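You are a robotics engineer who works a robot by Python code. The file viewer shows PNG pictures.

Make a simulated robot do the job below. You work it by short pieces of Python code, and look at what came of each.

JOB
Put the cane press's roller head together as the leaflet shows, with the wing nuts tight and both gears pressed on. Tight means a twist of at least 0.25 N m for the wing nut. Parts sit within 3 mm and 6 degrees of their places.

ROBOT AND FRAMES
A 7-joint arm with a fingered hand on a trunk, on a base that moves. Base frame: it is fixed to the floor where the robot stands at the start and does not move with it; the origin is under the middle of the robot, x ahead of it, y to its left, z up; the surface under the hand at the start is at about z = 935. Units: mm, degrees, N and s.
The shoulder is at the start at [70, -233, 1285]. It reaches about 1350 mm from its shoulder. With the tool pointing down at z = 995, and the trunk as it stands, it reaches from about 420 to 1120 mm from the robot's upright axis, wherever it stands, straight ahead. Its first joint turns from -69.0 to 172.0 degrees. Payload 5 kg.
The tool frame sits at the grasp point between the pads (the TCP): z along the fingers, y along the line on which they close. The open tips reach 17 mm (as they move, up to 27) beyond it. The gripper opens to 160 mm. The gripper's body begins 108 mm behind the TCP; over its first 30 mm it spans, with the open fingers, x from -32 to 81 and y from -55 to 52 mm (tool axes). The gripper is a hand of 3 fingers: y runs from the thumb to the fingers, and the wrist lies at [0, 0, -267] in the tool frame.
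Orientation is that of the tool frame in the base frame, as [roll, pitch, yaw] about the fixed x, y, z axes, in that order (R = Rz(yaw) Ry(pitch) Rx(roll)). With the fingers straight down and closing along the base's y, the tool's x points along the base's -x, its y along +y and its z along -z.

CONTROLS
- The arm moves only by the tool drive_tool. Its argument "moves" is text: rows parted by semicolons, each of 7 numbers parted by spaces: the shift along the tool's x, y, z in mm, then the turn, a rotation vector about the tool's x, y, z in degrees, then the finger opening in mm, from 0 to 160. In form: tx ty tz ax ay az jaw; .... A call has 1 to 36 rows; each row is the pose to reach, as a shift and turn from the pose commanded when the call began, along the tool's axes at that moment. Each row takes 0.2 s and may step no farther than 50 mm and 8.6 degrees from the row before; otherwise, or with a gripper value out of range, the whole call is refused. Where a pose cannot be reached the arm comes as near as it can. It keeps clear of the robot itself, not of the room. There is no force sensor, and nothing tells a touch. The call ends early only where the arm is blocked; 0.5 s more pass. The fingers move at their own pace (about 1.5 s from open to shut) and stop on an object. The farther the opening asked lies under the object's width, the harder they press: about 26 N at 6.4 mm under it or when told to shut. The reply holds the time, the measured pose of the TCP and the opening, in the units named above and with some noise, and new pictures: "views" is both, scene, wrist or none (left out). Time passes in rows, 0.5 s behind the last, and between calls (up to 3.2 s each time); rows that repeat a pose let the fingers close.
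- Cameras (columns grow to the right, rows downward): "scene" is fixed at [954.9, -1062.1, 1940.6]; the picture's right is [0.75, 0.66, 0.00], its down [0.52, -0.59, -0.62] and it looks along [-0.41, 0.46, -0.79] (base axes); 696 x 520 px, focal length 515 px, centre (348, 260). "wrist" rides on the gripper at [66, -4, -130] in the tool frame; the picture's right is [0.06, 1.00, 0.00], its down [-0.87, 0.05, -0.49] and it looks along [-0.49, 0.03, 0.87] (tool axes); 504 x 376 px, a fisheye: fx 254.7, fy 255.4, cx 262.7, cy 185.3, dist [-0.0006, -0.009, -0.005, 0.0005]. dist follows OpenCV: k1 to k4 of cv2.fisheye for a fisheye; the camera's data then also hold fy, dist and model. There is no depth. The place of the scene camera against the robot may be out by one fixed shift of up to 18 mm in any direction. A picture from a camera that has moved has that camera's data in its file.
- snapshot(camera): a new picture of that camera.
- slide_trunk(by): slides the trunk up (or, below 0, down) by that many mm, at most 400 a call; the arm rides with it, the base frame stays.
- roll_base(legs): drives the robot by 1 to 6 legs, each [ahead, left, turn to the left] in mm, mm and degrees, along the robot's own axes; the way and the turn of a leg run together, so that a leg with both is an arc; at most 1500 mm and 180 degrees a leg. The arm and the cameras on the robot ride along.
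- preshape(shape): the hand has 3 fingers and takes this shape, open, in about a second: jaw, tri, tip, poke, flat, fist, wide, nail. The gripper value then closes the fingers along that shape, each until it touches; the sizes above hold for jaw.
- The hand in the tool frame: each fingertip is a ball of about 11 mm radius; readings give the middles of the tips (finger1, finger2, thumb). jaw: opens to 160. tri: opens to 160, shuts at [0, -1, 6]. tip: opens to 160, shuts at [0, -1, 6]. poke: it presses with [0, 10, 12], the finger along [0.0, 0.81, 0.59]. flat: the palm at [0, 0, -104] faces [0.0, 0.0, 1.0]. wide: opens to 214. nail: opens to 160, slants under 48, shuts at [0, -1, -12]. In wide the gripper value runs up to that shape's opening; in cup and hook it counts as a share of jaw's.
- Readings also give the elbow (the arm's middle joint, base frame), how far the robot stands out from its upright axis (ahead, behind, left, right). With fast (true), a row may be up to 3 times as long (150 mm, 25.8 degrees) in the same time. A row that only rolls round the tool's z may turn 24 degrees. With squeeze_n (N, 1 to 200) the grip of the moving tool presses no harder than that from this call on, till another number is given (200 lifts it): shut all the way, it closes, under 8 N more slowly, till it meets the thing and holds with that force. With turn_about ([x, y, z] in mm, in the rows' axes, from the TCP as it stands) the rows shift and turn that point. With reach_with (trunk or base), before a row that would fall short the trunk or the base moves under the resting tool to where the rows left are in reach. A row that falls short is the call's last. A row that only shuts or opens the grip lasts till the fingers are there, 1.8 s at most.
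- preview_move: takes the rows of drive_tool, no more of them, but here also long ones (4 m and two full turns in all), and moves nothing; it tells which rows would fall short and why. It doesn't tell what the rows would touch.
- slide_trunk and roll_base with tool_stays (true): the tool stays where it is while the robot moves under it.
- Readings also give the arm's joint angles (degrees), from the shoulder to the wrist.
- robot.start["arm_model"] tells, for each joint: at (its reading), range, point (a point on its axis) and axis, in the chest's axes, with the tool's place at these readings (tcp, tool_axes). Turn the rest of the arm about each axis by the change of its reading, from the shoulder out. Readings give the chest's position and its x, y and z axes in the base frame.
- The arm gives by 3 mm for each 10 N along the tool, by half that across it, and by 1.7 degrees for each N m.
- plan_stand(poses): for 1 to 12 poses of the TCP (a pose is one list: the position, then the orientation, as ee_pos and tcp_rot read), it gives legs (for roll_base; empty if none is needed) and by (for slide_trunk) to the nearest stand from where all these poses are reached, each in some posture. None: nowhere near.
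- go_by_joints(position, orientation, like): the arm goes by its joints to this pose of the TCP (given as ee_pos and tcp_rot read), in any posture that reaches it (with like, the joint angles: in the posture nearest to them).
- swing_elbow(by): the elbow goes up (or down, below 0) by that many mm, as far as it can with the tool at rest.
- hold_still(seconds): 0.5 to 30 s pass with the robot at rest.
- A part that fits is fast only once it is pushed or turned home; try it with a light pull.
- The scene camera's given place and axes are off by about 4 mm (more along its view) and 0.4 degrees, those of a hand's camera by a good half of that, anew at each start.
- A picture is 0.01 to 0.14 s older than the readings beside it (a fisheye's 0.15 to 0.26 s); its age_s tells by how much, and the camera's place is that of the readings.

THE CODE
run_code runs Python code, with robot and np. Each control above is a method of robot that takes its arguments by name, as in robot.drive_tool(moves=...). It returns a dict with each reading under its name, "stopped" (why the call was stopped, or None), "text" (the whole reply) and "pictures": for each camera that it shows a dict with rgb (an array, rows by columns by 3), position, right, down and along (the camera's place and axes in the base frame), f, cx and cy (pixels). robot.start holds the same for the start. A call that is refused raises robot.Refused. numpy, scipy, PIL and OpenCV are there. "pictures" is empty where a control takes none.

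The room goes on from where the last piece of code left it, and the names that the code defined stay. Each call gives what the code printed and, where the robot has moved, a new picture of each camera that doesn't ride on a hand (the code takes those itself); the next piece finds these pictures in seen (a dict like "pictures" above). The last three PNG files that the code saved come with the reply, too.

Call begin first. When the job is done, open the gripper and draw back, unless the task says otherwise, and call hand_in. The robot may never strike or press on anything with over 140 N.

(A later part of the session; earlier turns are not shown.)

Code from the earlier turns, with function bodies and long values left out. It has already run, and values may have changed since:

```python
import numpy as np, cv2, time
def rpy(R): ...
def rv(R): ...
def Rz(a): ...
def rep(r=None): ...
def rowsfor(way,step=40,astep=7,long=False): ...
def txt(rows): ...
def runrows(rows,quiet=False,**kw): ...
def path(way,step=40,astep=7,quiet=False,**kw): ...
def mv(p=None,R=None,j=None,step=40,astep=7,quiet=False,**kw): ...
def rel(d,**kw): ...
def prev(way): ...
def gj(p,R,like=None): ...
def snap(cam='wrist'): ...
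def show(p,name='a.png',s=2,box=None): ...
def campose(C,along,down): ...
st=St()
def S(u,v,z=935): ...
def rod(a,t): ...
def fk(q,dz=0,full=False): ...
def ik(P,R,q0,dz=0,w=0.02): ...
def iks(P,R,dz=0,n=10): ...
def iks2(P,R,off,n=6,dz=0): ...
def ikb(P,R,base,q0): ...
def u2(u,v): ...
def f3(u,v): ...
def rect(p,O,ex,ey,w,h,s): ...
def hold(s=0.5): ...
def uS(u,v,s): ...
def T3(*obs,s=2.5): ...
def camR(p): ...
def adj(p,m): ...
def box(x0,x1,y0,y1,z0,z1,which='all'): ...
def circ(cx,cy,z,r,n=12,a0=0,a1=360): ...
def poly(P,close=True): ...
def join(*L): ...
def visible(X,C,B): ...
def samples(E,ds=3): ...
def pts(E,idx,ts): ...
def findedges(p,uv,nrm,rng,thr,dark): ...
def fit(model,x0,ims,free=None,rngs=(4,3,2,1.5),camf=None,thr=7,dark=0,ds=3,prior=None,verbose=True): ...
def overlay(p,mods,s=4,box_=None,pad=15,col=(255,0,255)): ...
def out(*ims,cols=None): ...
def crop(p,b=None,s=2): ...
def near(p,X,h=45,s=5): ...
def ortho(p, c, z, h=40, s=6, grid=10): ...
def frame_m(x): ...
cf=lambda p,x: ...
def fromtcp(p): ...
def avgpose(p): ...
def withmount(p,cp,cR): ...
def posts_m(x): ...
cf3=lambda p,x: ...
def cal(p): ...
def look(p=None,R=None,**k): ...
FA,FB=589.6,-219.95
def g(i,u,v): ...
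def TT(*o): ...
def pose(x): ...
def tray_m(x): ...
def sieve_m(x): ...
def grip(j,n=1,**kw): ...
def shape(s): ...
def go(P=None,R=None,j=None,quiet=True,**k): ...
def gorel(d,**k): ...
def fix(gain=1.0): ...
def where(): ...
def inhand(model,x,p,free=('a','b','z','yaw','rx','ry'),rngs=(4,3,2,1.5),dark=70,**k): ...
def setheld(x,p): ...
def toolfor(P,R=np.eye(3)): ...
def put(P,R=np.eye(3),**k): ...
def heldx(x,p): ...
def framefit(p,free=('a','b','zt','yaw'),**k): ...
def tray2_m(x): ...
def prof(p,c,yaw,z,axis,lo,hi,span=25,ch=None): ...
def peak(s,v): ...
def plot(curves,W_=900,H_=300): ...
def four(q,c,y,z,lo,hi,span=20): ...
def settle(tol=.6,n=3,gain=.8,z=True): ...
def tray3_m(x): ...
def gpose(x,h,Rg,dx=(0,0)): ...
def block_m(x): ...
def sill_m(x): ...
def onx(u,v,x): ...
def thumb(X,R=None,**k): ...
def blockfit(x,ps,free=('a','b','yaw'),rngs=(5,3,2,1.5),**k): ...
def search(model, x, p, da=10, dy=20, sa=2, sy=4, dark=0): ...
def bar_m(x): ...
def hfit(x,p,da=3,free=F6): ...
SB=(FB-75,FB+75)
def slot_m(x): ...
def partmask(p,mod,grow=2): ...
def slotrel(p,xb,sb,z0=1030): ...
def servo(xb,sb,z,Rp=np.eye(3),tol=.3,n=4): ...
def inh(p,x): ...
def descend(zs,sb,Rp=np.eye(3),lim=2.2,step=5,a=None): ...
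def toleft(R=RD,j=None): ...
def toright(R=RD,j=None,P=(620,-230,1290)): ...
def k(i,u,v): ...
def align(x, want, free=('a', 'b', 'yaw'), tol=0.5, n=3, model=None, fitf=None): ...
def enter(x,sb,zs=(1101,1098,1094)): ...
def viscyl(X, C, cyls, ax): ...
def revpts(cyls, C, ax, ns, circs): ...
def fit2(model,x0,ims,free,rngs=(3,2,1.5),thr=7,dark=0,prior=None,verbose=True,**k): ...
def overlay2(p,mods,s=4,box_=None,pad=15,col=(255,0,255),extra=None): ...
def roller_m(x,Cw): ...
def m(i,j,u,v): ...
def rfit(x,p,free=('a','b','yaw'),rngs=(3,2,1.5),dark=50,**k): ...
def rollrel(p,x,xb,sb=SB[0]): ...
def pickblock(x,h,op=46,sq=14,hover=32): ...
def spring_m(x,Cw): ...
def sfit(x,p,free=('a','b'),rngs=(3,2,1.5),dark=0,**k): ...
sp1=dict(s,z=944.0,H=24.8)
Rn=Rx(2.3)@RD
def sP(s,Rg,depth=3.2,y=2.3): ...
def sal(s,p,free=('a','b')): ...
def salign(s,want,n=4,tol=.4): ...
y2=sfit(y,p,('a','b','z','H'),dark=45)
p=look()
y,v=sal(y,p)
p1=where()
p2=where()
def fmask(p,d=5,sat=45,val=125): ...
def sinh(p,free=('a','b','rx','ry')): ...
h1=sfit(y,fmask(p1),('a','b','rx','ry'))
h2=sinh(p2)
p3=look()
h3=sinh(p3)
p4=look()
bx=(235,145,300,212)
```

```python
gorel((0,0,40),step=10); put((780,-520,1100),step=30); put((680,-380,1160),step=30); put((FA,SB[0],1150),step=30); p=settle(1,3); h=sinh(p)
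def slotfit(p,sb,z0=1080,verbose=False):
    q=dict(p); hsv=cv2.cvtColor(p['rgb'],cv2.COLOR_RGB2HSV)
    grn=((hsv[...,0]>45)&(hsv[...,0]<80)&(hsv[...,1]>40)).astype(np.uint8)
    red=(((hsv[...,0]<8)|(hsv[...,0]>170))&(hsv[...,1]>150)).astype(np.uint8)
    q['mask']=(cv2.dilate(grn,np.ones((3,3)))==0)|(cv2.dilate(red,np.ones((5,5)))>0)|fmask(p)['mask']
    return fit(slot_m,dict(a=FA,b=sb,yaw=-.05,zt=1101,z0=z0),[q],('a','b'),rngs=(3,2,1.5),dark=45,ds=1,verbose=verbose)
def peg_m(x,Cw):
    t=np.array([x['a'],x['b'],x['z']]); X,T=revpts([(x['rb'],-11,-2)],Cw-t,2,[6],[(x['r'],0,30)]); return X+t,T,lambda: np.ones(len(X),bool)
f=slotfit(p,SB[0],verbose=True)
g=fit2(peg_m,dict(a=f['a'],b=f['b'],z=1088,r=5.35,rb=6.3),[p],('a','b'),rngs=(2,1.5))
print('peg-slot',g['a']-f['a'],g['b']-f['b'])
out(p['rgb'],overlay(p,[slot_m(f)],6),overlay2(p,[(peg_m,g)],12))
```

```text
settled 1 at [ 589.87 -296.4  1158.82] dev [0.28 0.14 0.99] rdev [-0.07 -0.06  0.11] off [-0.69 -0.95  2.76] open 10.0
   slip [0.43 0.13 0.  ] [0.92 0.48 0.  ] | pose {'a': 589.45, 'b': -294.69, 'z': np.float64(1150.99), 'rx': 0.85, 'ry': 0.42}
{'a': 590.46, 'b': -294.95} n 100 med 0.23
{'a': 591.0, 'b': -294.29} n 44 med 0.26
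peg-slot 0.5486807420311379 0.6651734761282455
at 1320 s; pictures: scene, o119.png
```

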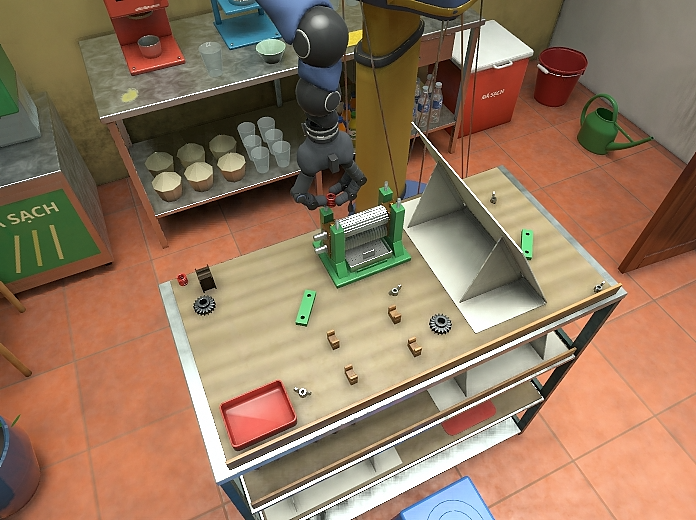

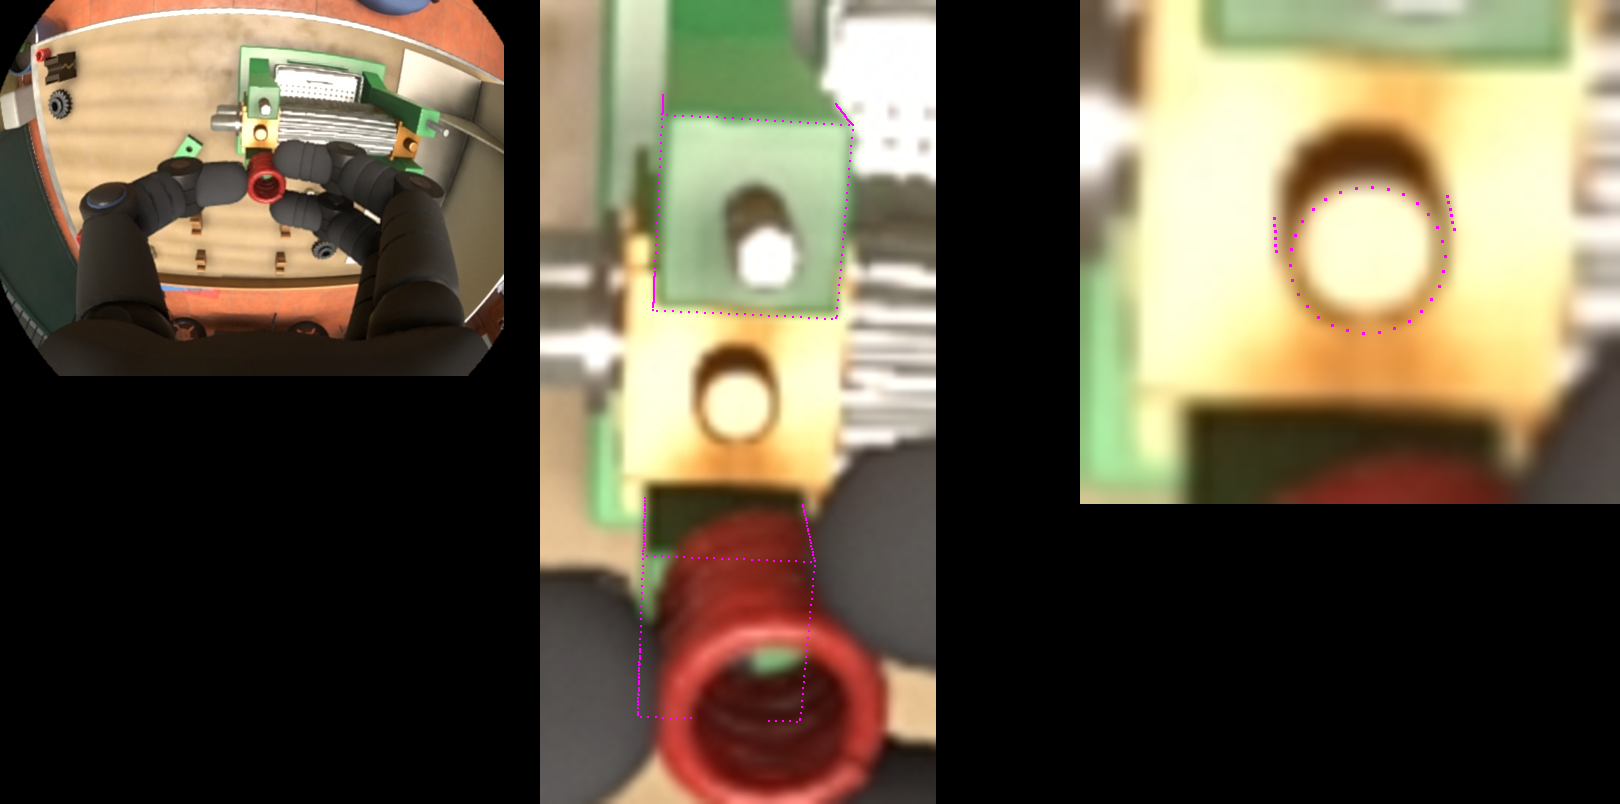

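```python
def srel(p,sb,pg):
    y=sfit(heldx(sp1,p),fmask(p),('a','b','rx','ry'),rngs=(2,1.5),verbose=False,prior=dict(rx=.5,ry=.5)); f=slotfit(p,sb)
    d=np.array([y['a']-f['a']-pg[0],y['b']-f['b']-pg[1],y['z']]); print('rel',d,'tilt',round(y['rx'],1),round(y['ry'],1),'slot',round(f['a'],2),round(f['b'],2),'dev',p['T'][0]-st.gp,rv(p['T'][1]@st.gR.T))
    return d,y,f
def sservo(sb,z,pg,tol=.3,n=5):
    put((FA+pg[0],sb+pg[1],z),step=6)
    for i in range(n):
        p=look(); d,y,f=srel(p,sb,pg)
        if np.abs(d[:2]).max()<tol or i==n-1: break
        st.off[:2]+=d[:2]*.75; go()
    return p,y,f
pg=(-.1,.5)
put((FA,SB[0],1115),step=12); p=settle(.8,2); h=sinh(p)
p,h,f=sservo(SB[0],1094,pg)
out(p['rgb'],overlay(p,[slot_m(f)],6),overlay2(p,[(spring_m,h)],7))
```

```text
settled 1 at [ 590.23 -295.94 1122.3 ] dev [ 0.63  0.6  -0.53] rdev [-0.07 -0.02  0.13] off [0.24 0.11 3.23] open 11.1
   slip [-0.18 -0.55 -0.03] [-0.45 -0.18  0.  ] | pose {'a': 590.41, 'b': -294.91, 'z': np.float64(1114.47), 'rx': -0.52, 'ry': -0.2}
rel [  -0.16   -0.09 1093.44] tilt 0.2 -0.4 slot 590.68 -295.11 dev [ 0.64  0.17 -0.56] [-0.07  0.02  0.09]
at 1325 s; pictures: scene, o120.png
```

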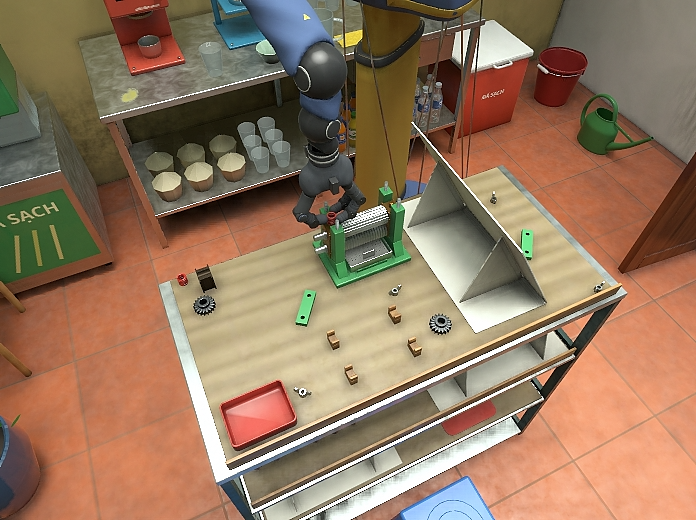

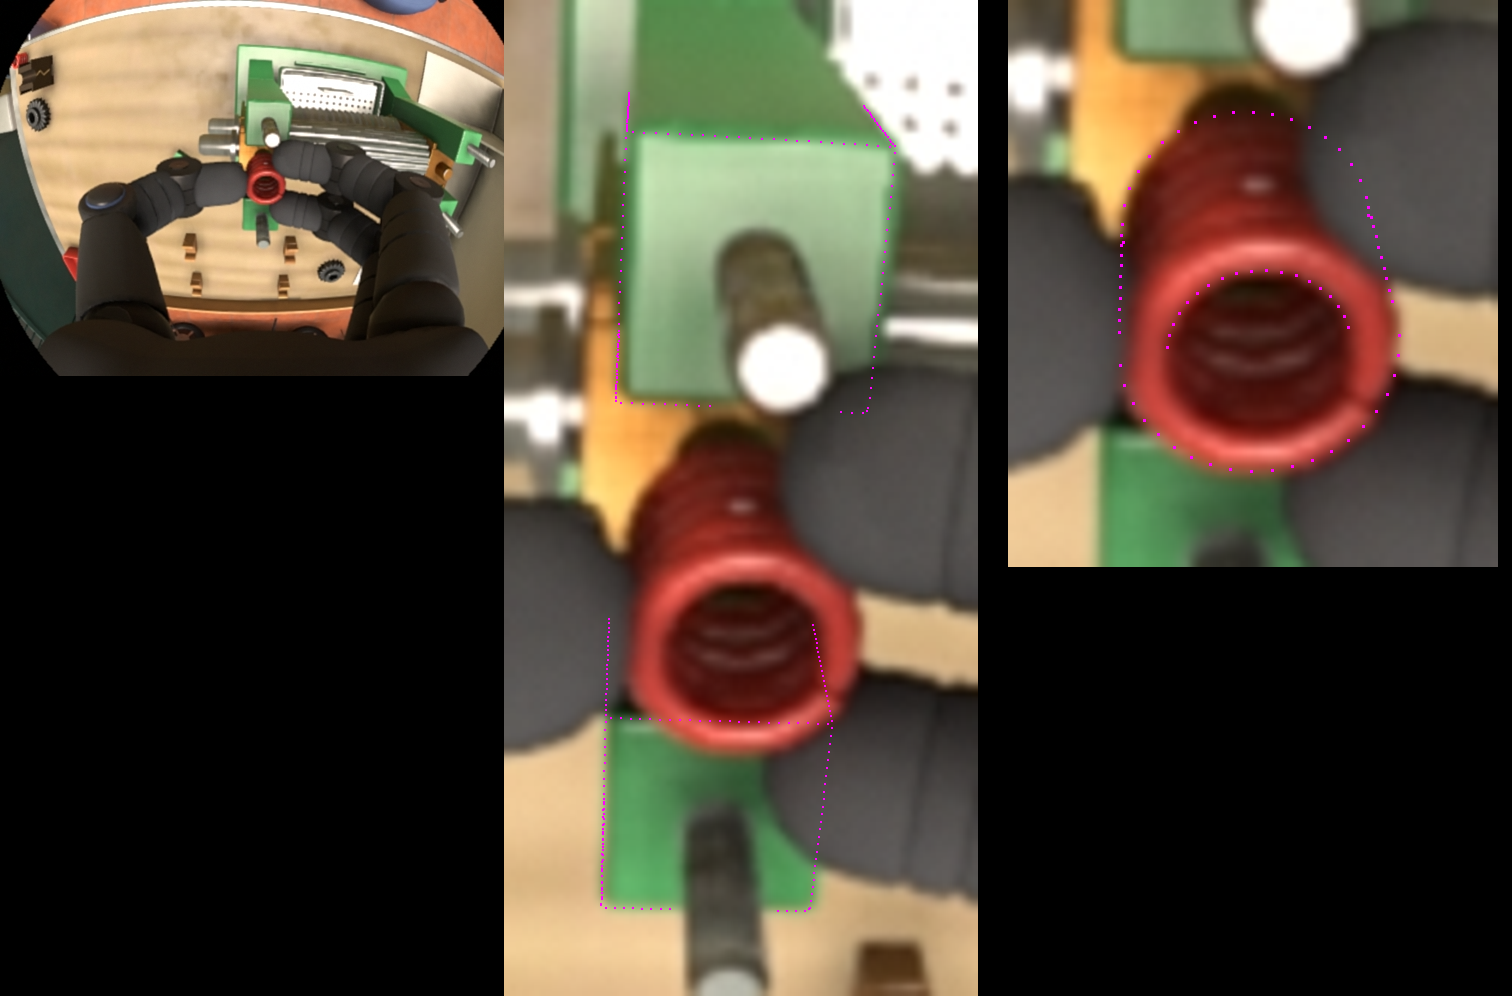

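```python
for z in (1092,1090.5):
    put((FA+pg[0],SB[0]+pg[1],z),step=3); p=look(); d,h,f=srel(p,SB[0],pg); st.off[:2]+=.4*d[:2]
print(st.open,st.r['fingertips'])
out(p['rgb'],overlay2(p,[(spring_m,h)],7))
```

```text
rel [   0.11   -0.6  1093.24] tilt 0.3 -0.5 slot 590.21 -294.5 dev [0.29 0.37 1.23] [ 0.02 -0.03  0.11]
rel [   0.55   -0.41 1092.29] tilt 0.3 -0.9 slot 589.67 -294.72 dev [-0.07  0.5   1.79] [ 0.04 -0.05  0.1 ]
11.5 [[15.0, 12.9, -12.9], [-15.1, 15.0, -12.3], [0.8, -19.0, -12.9]]
at 1327 s; pictures: scene, o121.png
```

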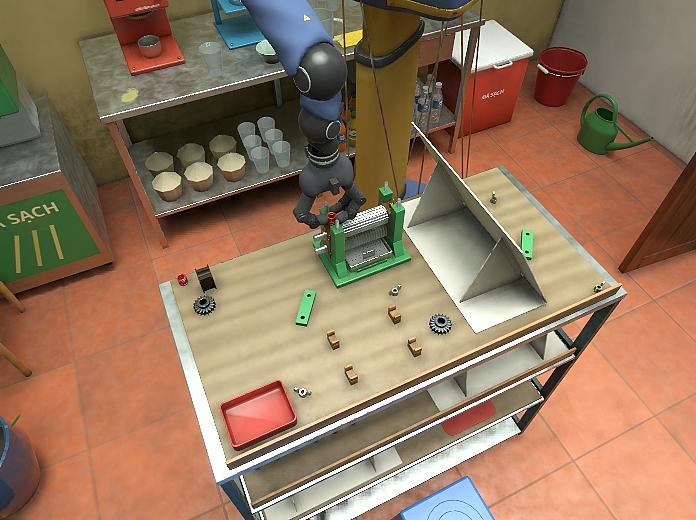

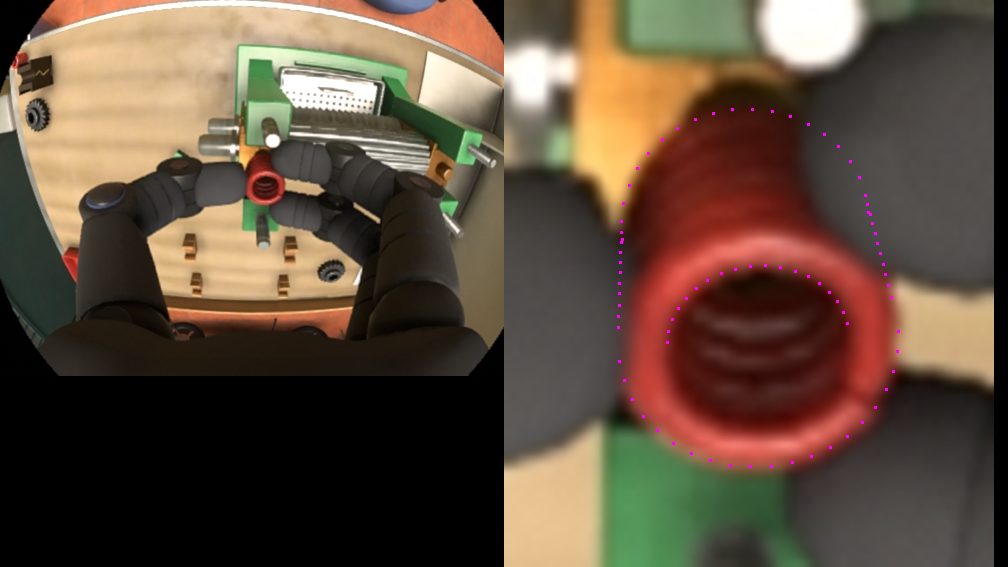

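```python
put((FA+pg[0],SB[0]+pg[1],1092.2),step=3); grip(0,squeeze_n=1.5); hold(1)
for i in range(5):
    p=look(); d,h,f=srel(p,SB[0],pg)
    if np.abs(d[:2]).max()<.4: break
    st.off[:2]+=.7*d[:2]; go()
print(st.open,st.r['fingertips'])
out(p['rgb'],overlay2(p,[(spring_m,h)],7))
```

```text
open 11.2 tips [[14.4, 14.2, -11.7], [-15.1, 15.0, -12.3], [0.8, -19.0, -12.9]]
rel [  -0.83    0.49 1092.87] tilt 1.7 -0.3 slot 589.65 -294.33 dev [-0.94  1.47  0.67] [ 0.02 -0.01  0.09]
rel [  -0.86    0.49 1092.87] tilt 1.6 -0.2 slot 589.64 -294.31 dev [-0.96  1.52  0.67] [ 0.02 -0.01  0.09]
rel [  -0.06    0.48 1092.64] tilt 1.5 -0.1 slot 590.57 -294.59 dev [0.98 1.09 0.44] [-0.01  0.03  0.16]
rel [  -0.07    0.4  1092.54] tilt 1.6 -0.0 slot 590.55 -294.65 dev [0.95 0.93 0.34] [0.01 0.03 0.16]
11.2 [[14.4, 14.2, -11.7], [-15.1, 15.0, -12.3], [0.2, -19.7, -13.0]]
at 1332 s; pictures: scene, o122.png
```

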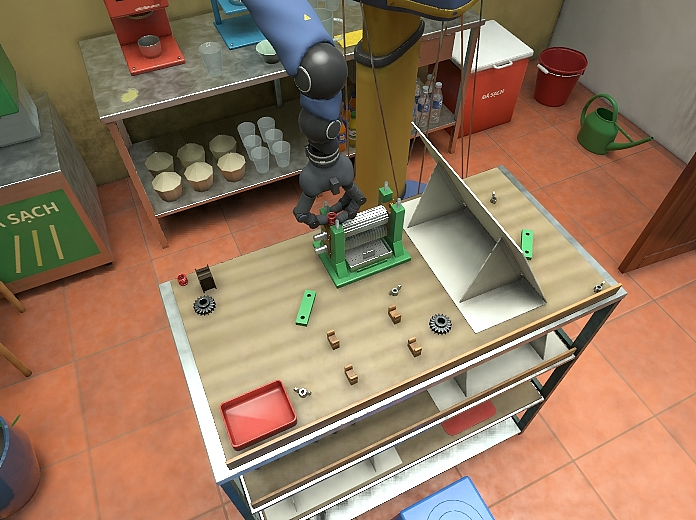

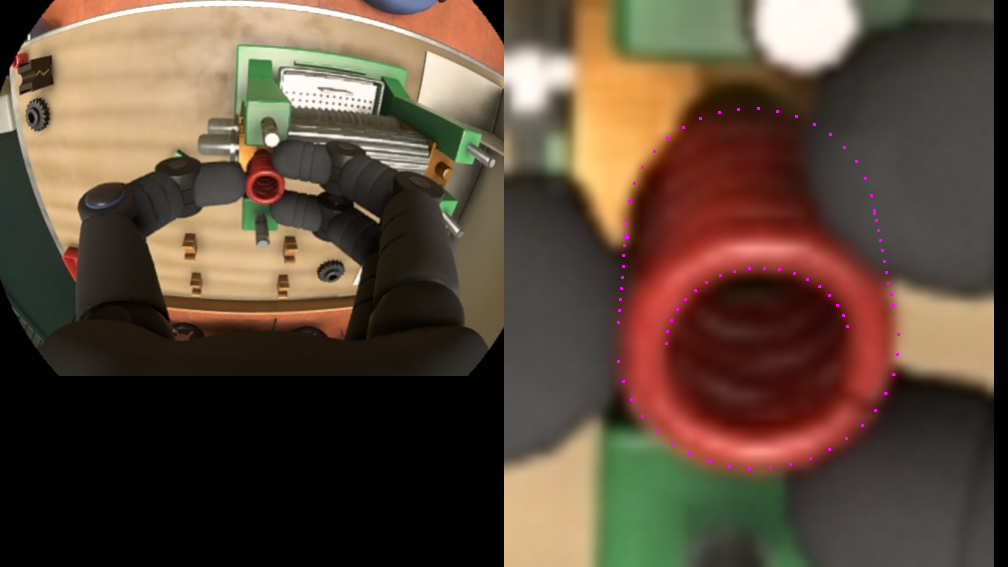

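```python
grip(15.5); hold(.5); p1=look()
t=dict(sp1,a=FA,b=SB[0]+.5,z=1076.2,rx=0,ry=0)
out(p1['rgb'],overlay2(p1,[(spring_m,t)],7))
```

```text
open 14.3 tips [[14.9, 14.3, -13.5], [-14.0, 15.9, -12.0], [-0.2, -20.9, -13.1]]
at 1334 s; pictures: scene, o123.png
```

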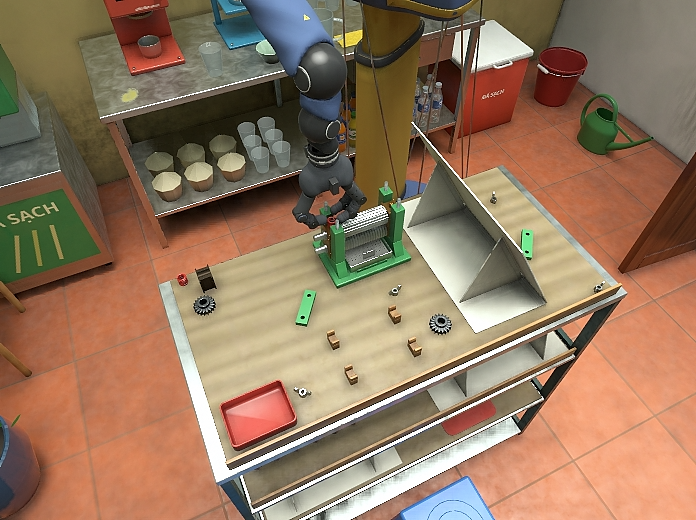

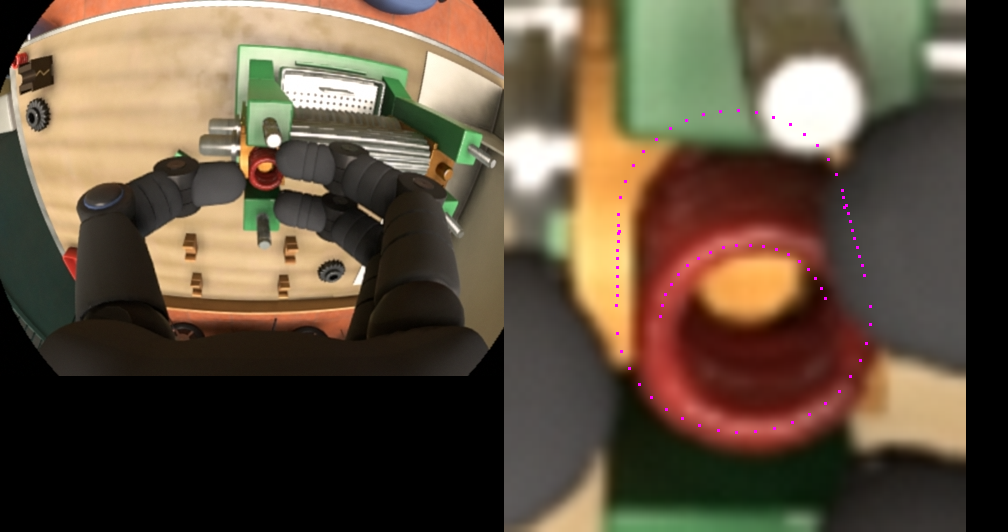

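```python
gorel((0,0,15),step=5); grip(30,squeeze_n=200); gorel((0,-20,35),step=15); p=look()
f=slotfit(p,SB[0]); t=sfit(dict(t,a=f['a'],b=f['b']+.5),fmask(p),('a','b'),verbose=True); print(t['a']-f['a'],t['b']-f['b'])
o1=overlay2(p,[(spring_m,t)],8)
r=prev([(np.array([560,-450,1150.]),Rn,30),(np.array([490,-640,1060.]),Rn,30),(np.array([483,-648,953.]),Rn,30)])
go((560,-450,1150),Rn); go((490,-640,1060)); p=settle(1,2); print(st.r['joint angles'])
out(o1,p['rgb'],ortho(p,(510,-620),965,90,4))
```

```text
open 28.2 tips [[14.5, 25.6, -10.8], [-15.1, 25.5, -11.2], [0.1, -26.5, -13.2]]
{'a': 589.59, 'b': -294.24} n 75 med 0.18
0.08324417753578928 0.46495811887706395
every row is in reach
fingertips at the last pose, as now bent (base frame): [[180.0, -759.0, 967.0], [207.0, -772.0, 967.0], [173.0, -814.0, 967.0]]
settled 1 at [ 489.36 -640.51 1059.02] dev [-0.64 -0.51 -0.98] rdev [-0.24 -0.13 -0.08] off [ 2.88 -0.22  2.04] open 28.0
[64.1, 117.8, -112.4, 66.2, -50.9, 29.6, -12.4]
at 1342 s; pictures: scene, o124.png
```

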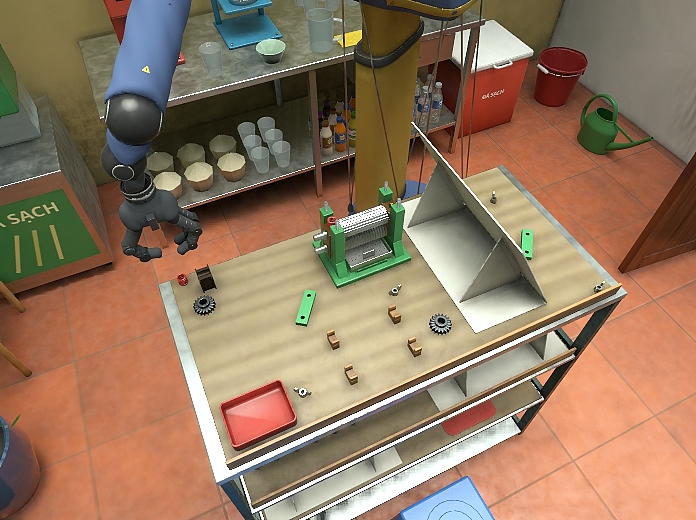

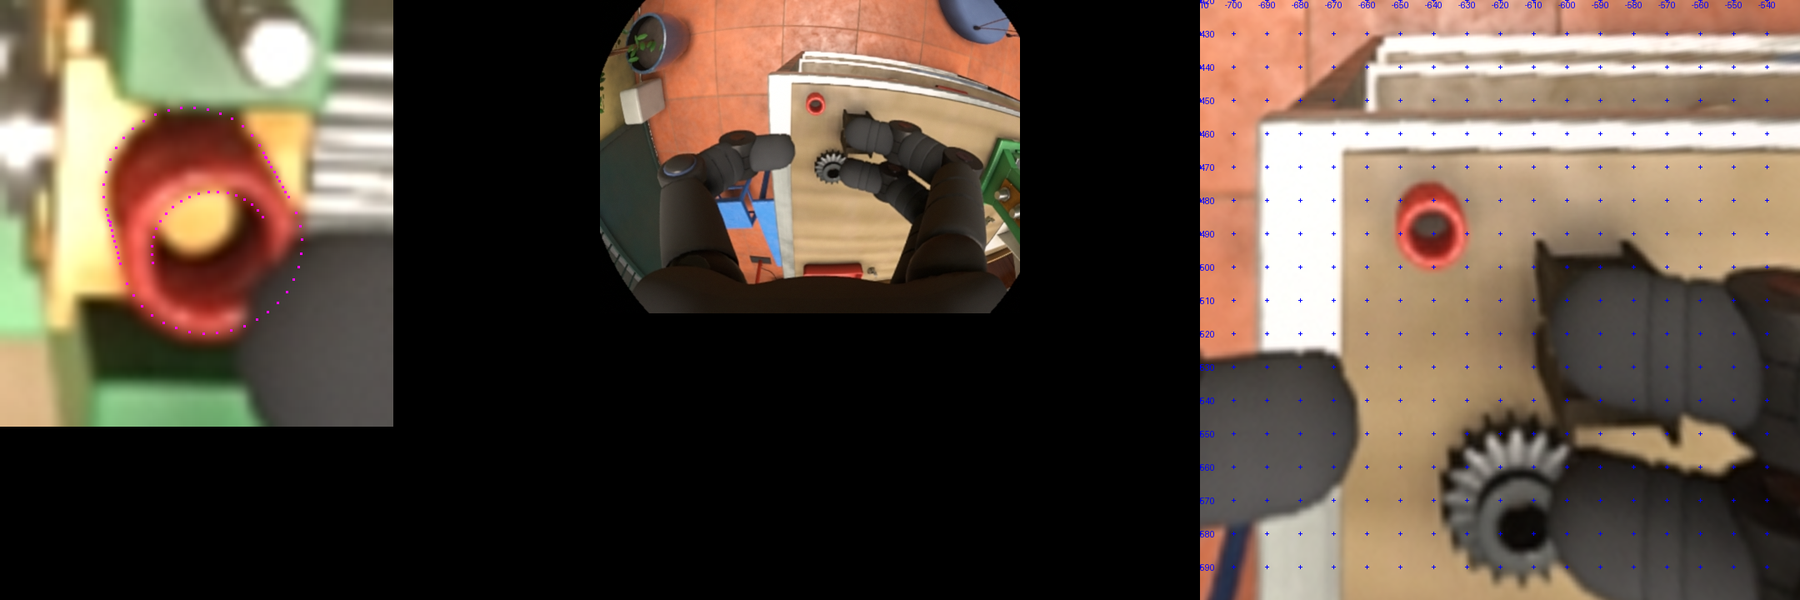

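```python
Rs=Rz(65)@Rn
sp2=dict(sp1,a=488.5,b=-640.5,z=943.5,rx=0,ry=0)
P=sP(sp2,Rs,y=2.6)
r=prev([(P+[0,0,70],Rs,28),(P,Rs,28)])
go(P+[0,0,70],Rs,28); p=settle(.8,3); y,v=sal(sp2,p)
out(p['rgb'],overlay2(p,[(spring_m,y)],7),ortho(p,(520,-620),965,70,4))
```

```text
every row is in reach
fingertips at the last pose, as now bent (base frame): [[165.0, -776.0, 966.0], [188.0, -757.0, 966.0], [211.0, -806.0, 966.0]]
settled 2 at [ 489.51 -641.53 1021.75] dev [-0.88 -0.15 -0.09] rdev [-0.06  0.21  0.08] off [ 2.04 -0.38  1.43] open 28.1
spring top in tool [-0.84 -1.75 53.89] {'a': 489.29, 'b': -640.65}
at 1348 s; pictures: scene, o125.png
```

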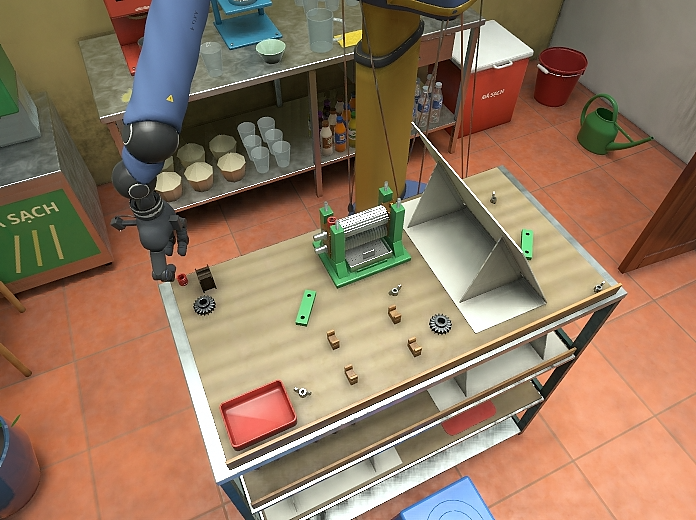

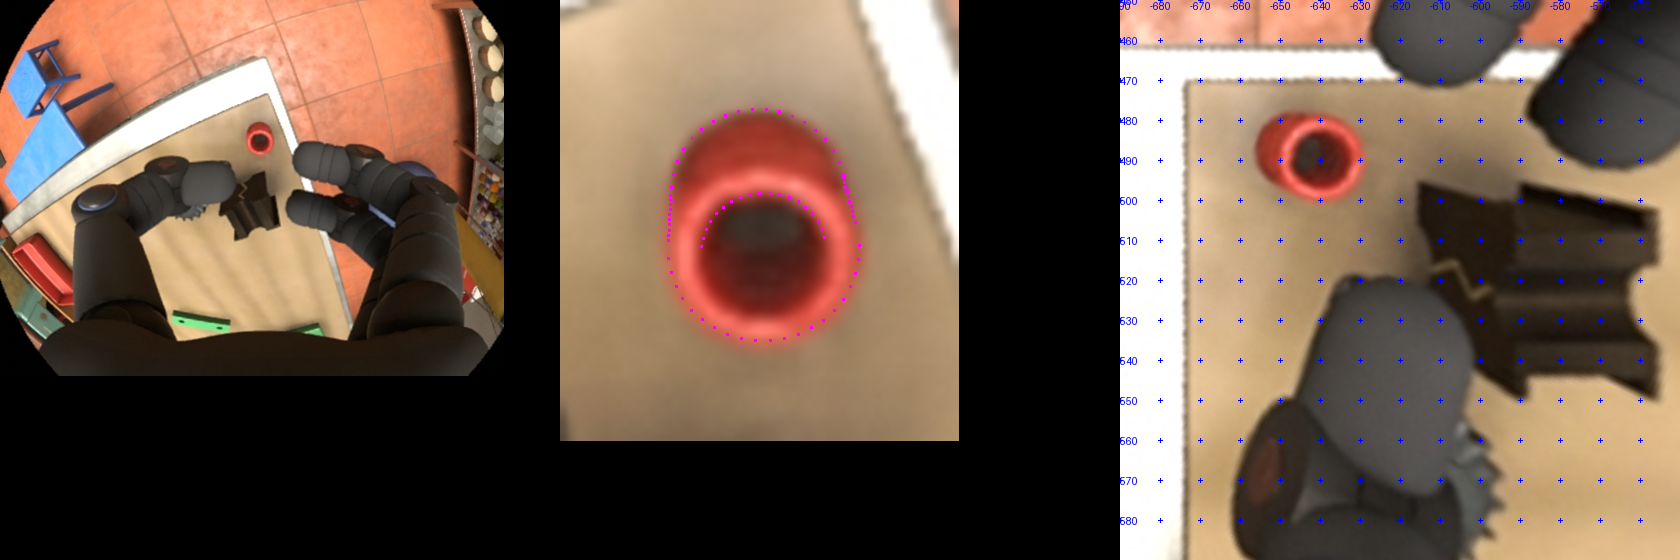

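```python
sp2.update(y); P=sP(sp2,Rs,y=2.6)
go(P+[0,0,24],step=15); p=settle(.8,2); y,v=sal(sp2,p); pa=p
go(P,step=8); p=look(); y=sfit(y,fmask(p),('a','b','z')); 
p,y=salign(y,(0,2.6,-16))
out(pa['rgb'],p['rgb'],overlay2(p,[(spring_m,y)],7))
```

```text
settled 1 at [ 490.67 -642.3   976.98] dev [-0.51 -0.77  1.14] rdev [-0.01  0.2   0.03] off [ 2.98 -0.95  3.45] open 28.1
spring top in tool [-1.51  0.89  9.19] {'a': 490.13, 'b': -640.41}
{'a': 489.54, 'b': -640.4, 'z': 944.05} n 80 med 0.19
spring top in tool [ -0.01   2.04 -17.31] {'a': 489.53, 'b': -640.2}
spring top in tool [ -0.31   2.72 -16.34] {'a': 489.52, 'b': -640.05}
at 1354 s; pictures: scene, o126.png
```

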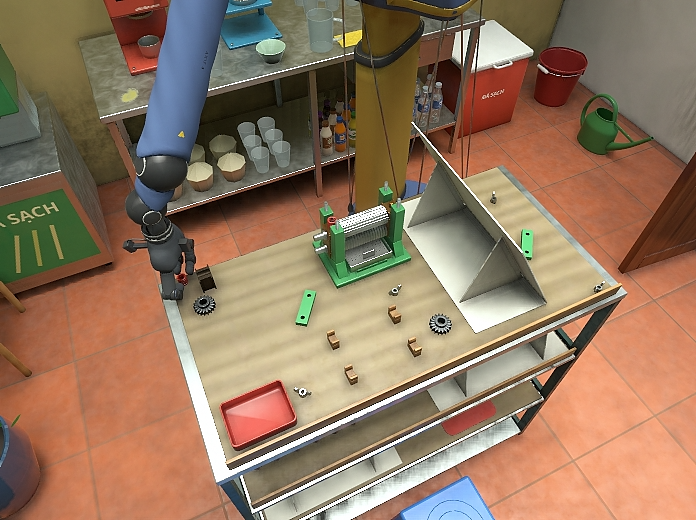

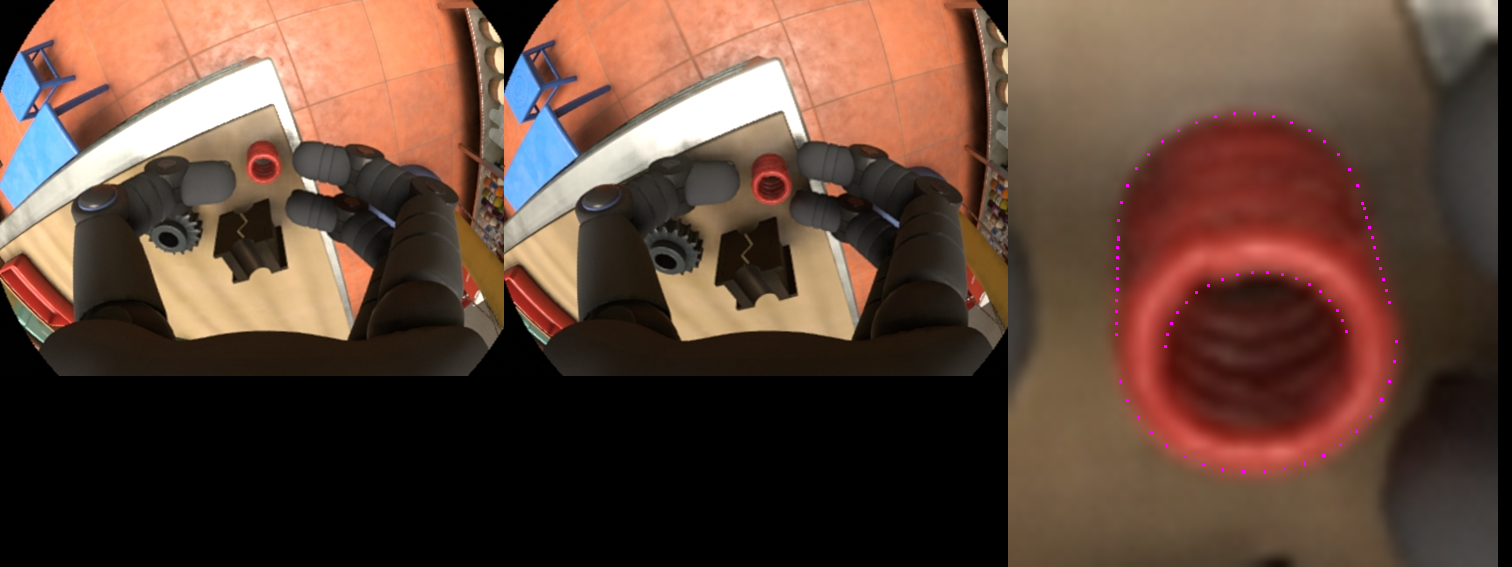

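```python
grip(0,squeeze_n=5); hold(1); p1=where(); h1=sfit(y,fmask(p1),('a','b','rx','ry')); h1['yaw']=65; 
Rr=pose(dict(h1,yaw=0))[0]; tt,tR=p1['T']; st.hR=tR.T@Rr@Rz(65); st.hp=tR.T@(pose(h1)[1]-tt); print(st.hp,rpy(st.hR))
gorel((0,0,4),step=3); p2=where(); h2=sinh(p2); hold(6); p3=look(); h3=sinh(p3,('a','b','z','rx','ry'))
out(*[crop(q,bx,7) for q in (p1,p2,p3)])
```

```text
open 11.2 tips [[14.9, 16.1, -12.2], [-14.6, 14.0, -12.3], [0.0, -18.8, -13.6]]
at [ 491.3  -641.16  951.84] dev [ 0.12  0.37 -0.  ] rdev [-0.    0.17  0.02] open 11.2 q [57, 107, -129, 63, -26, 35, -60]
{'a': 488.83, 'b': -639.83, 'rx': 4.52, 'ry': 3.53} n 61 med 0.26
[-0.17  2.47  7.91] [-177.35    2.68 -179.98]
at [ 490.82 -641.43  956.35] dev [-0.37  0.11  0.51] rdev [-0.07  0.18  0.06] open 11.2 q [57, 107, -128, 63, -26, 35, -60]
   slip [-0.86  0.06  0.  ] [ 2.16 -0.57 -0.09] | pose {'a': 488.65, 'b': -639.31, 'z': np.float64(948.56), 'rx': 5.47, 'ry': -4.75}
   slip [ 1.74 -1.54 -2.19] [-2.31 -1.95 -0.  ] | pose {'a': 489.05, 'b': -642.38, 'z': 950.58, 'rx': 2.34, 'ry': -1.27}
at 1365 s; pictures: scene, o127.png
```

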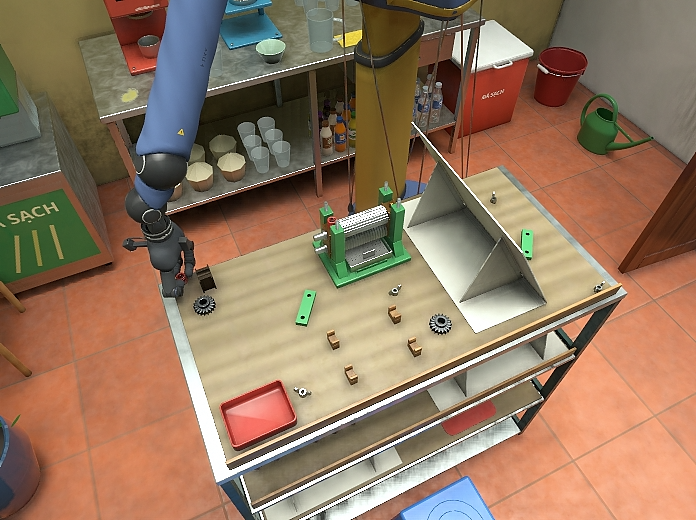

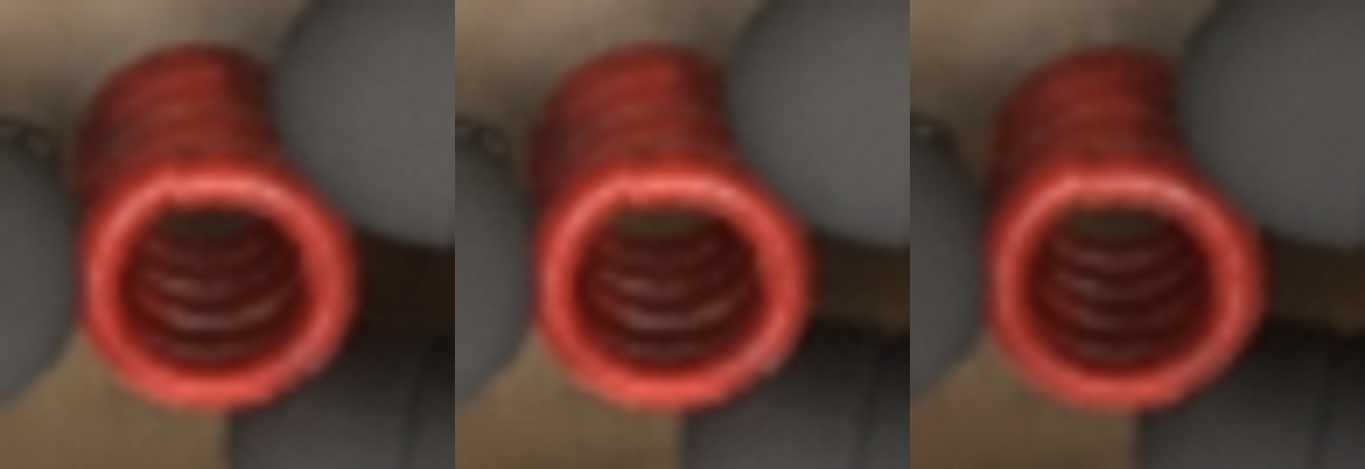

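```python
def redim(p):
    q=fmask(p); r=p['rgb'].astype(float); c=(r[...,0]-r[...,1])/(r[...,0]+r[...,1]+20)
    q['rgb']=np.dstack([np.clip((c-.05)/.35,0,1)*200+20,np.clip(r[...,0]*.5,0,255),np.zeros(c.shape)+60]).astype(np.uint8); return q
def sinh(p,free=('a','b','rx','ry'),**k):
    y=sfit(heldx(sp1,p),redim(p),free,rngs=(2.5,1.5),verbose=False,**k); R,t=pose(y); tt,tR=p['T']
    print('   in tool',tR.T@(t-tt),'axis',np.degrees(-(tR.T@R[:,2])[:2]),'| pose',{k:round(float(y[k]),2) for k in ('a','b','z','rx','ry')}); return y
st.hR=Rn.T; st.hp=np.array([.3,1,7.9])
hs=[sinh(q) for q in (p1,p2,p3)]
print('first spring'); _=sinh(p4)
out(*[overlay2(q,[(spring_m,h)],7) for q,h in zip((p1,p2,p3),hs)],overlay2(redim(p3),[(spring_m,hs[2])],7))
```

```text
in tool [0.58 0.2  7.87] axis [ 1.45 -5.19] | pose {'a': 490.57, 'b': -641.47, 'z': 943.99, 'rx': -2.74, 'ry': 1.53}
   in tool [0.64 0.22 7.87] axis [ 1.28 -4.65] | pose {'a': 490.03, 'b': -641.79, 'z': 948.5, 'rx': -2.22, 'ry': 1.42}
   in tool [0.35 0.55 7.88] axis [ 0.76 -3.04] | pose {'a': 489.81, 'b': -641.4, 'z': 948.4, 'rx': -0.61, 'ry': 0.89}
first spring
   in tool [0.24 1.29 7.91] axis [ 0.97 -3.15] | pose {'a': 795.89, 'b': -547.0, 'z': 947.83, 'rx': -0.95, 'ry': 1.1}
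at 1365 s; pictures: o128.png
```

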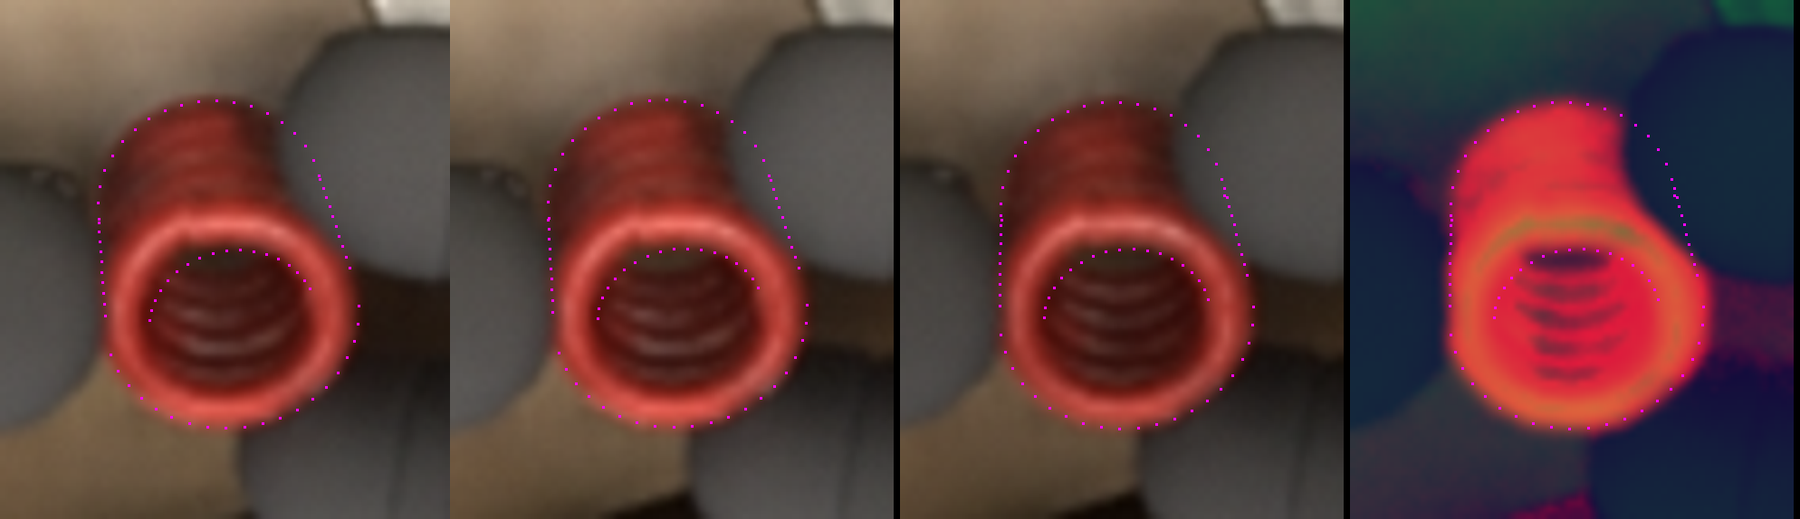

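```python
st.hp=np.array([.35,.55,7.9])
gorel((0,0,30),step=10); gorel((0,0,60),step=20); put((560,-470,1170),step=30); put((FA,-190,1170),step=30); put((FA,SB[1],1150),step=20); p=settle(1,3); h=sinh(p)
f=slotfit(p,SB[1],verbose=True)
g=fit2(peg_m,dict(a=f['a'],b=f['b'],z=1088,r=5.0,rb=6.3),[p],('a','b'),rngs=(2,1.5))
print('peg-slot',g['a']-f['a'],g['b']-f['b'])
out(p['rgb'],overlay(p,[slot_m(f)],6),overlay2(p,[(peg_m,g)],12))
```

```text
settled 2 at [ 589.49 -145.46 1158.29] dev [-0.46  0.36  0.42] rdev [-0.07  0.13 -0.07] off [-0.88 -0.    2.8 ] open 10.1
   in tool [1.2  0.32 7.89] axis [ 0.38 -3.13] | pose {'a': 588.27, 'b': -144.84, 'z': 1150.42, 'rx': -0.9, 'ry': 0.51}
{'a': 590.25, 'b': -144.7} n 87 med 0.11
{'a': 590.67, 'b': -144.94} n 44 med 0.23
peg-slot 0.4144860536231363 -0.2416431636974039
at 1376 s; pictures: scene, o129.png
```

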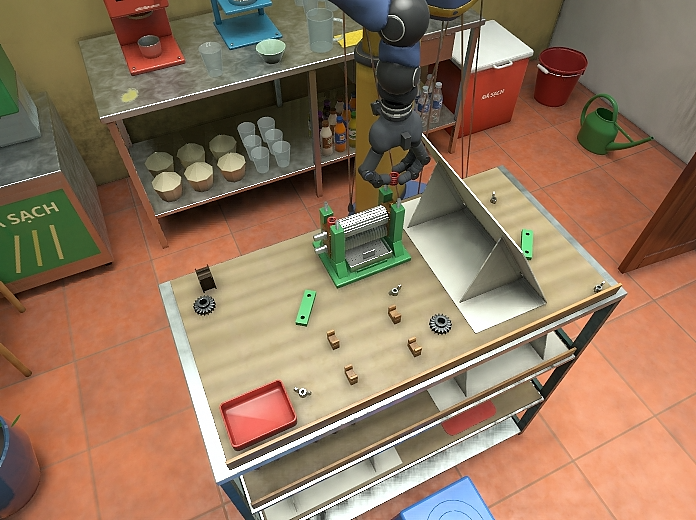

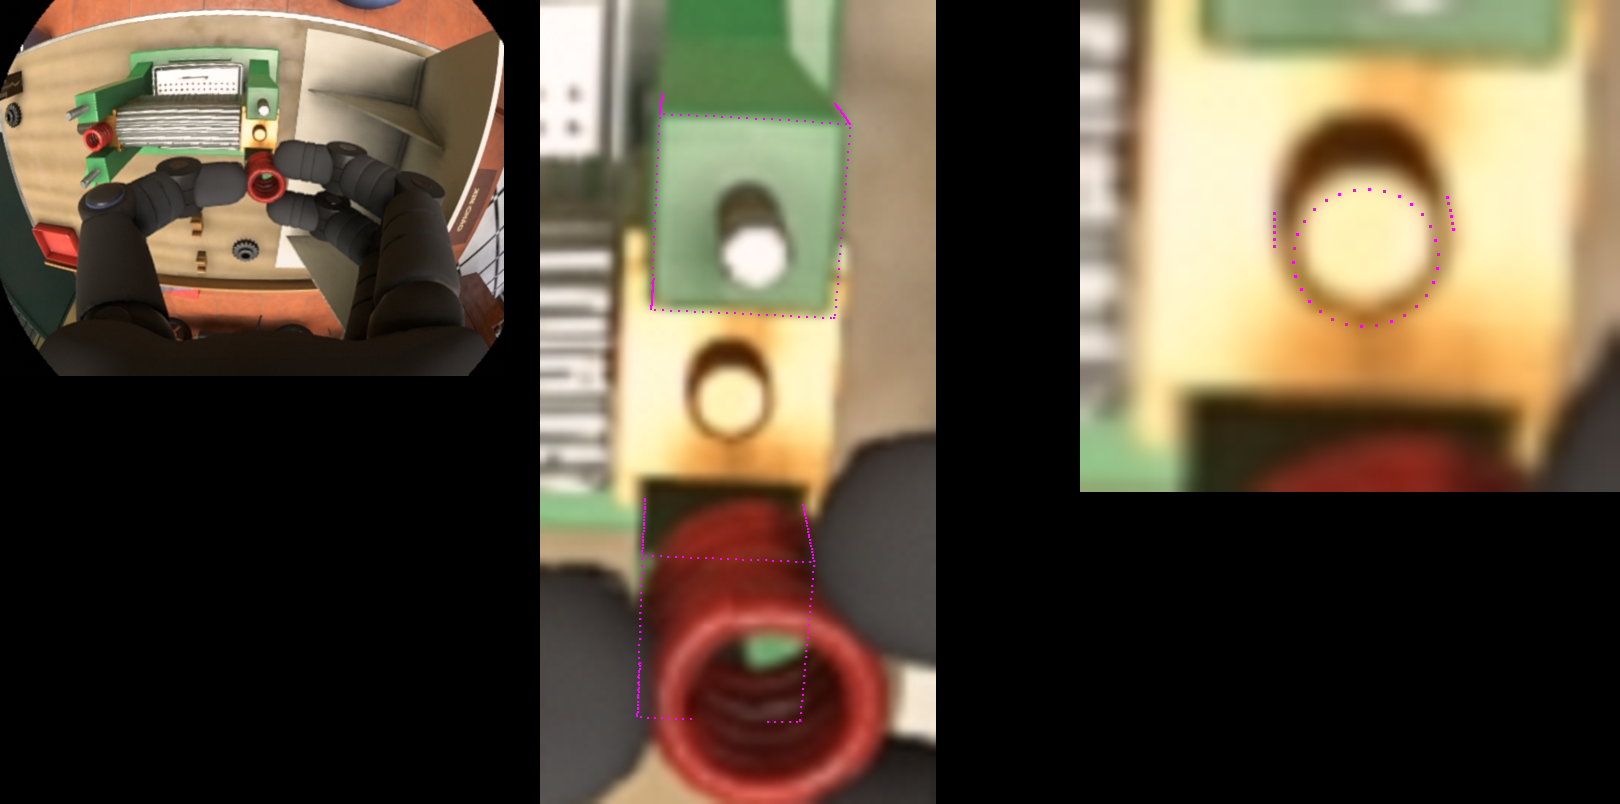

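```python
def srel(p,sb,pg):
    y=sfit(heldx(sp1,p),redim(p),('a','b','rx','ry'),rngs=(2,1.5),verbose=False,prior=dict(rx=.7,ry=.7)); f=slotfit(p,sb)
    d=np.array([y['a']-f['a']-pg[0],y['b']-f['b']-pg[1],y['z']]); print('rel',d,'tilt',round(y['rx'],1),round(y['ry'],1),'slot',round(f['a'],2),round(f['b'],2),'dev',p['T'][0]-st.gp,rv(p['T'][1]@st.gR.T))
    return d,y,f
pg=(-.6,-.25); st.hp=np.array([.9,.45,7.9])
put((FA,SB[1],1112),step=12); p=settle(.8,2)
p,h,f=sservo(SB[1],1094.5,pg,tol=.5,n=3)
put((FA+pg[0],SB[1]+pg[1],1092.3),step=3); grip(0,squeeze_n=1.5); hold(1)
for i in range(5):
    p=look(); d,h,f=srel(p,SB[1],pg)
    if np.abs(d[:2]).max()<.4: break
    st.off[:2]+=.7*d[:2]; go()
print(st.open,st.r['fingertips'])
out(p['rgb'],overlay(p,[slot_m(f)],6),overlay2(p,[(spring_m,h)],7))
```

```text
settled 0 at [ 590.67 -146.17 1119.44] dev [ 0.17 -0.46 -0.43] rdev [-0.08  0.12 -0.09] off [-0.88 -0.    2.8 ] open 10.1
rel [   0.29    1.22 1094.08] tilt 0.0 0.2 slot 589.73 -144.68 dev [ 0.61  1.33 -0.42] [-0.11  0.09 -0.07]
rel [   0.78   -0.17 1094.02] tilt -0.1 -0.6 slot 589.53 -144.72 dev [ 0.49 -0.08 -0.48] [-0.1   0.12 -0.09]
rel [  -0.1     0.02 1093.89] tilt -0.1 -0.0 slot 590.29 -145.13 dev [ 0.43 -0.32 -0.61] [-0.09  0.08 -0.07]
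open 10.6 tips [[15.5, 15.1, -12.2], [-15.3, 12.3, -12.2], [0.4, -19.5, -13.0]]
rel [   0.38   -0.32 1092.94] tilt 2.1 -1.0 slot 590.28 -144.38 dev [ 0.81 -0.31  0.65] [-0.08 -0.02 -0.09]
10.5 [[15.5, 15.1, -12.2], [-15.3, 12.3, -12.2], [0.4, -19.5, -13.0]]
at 1384 s; pictures: scene, o130.png
```

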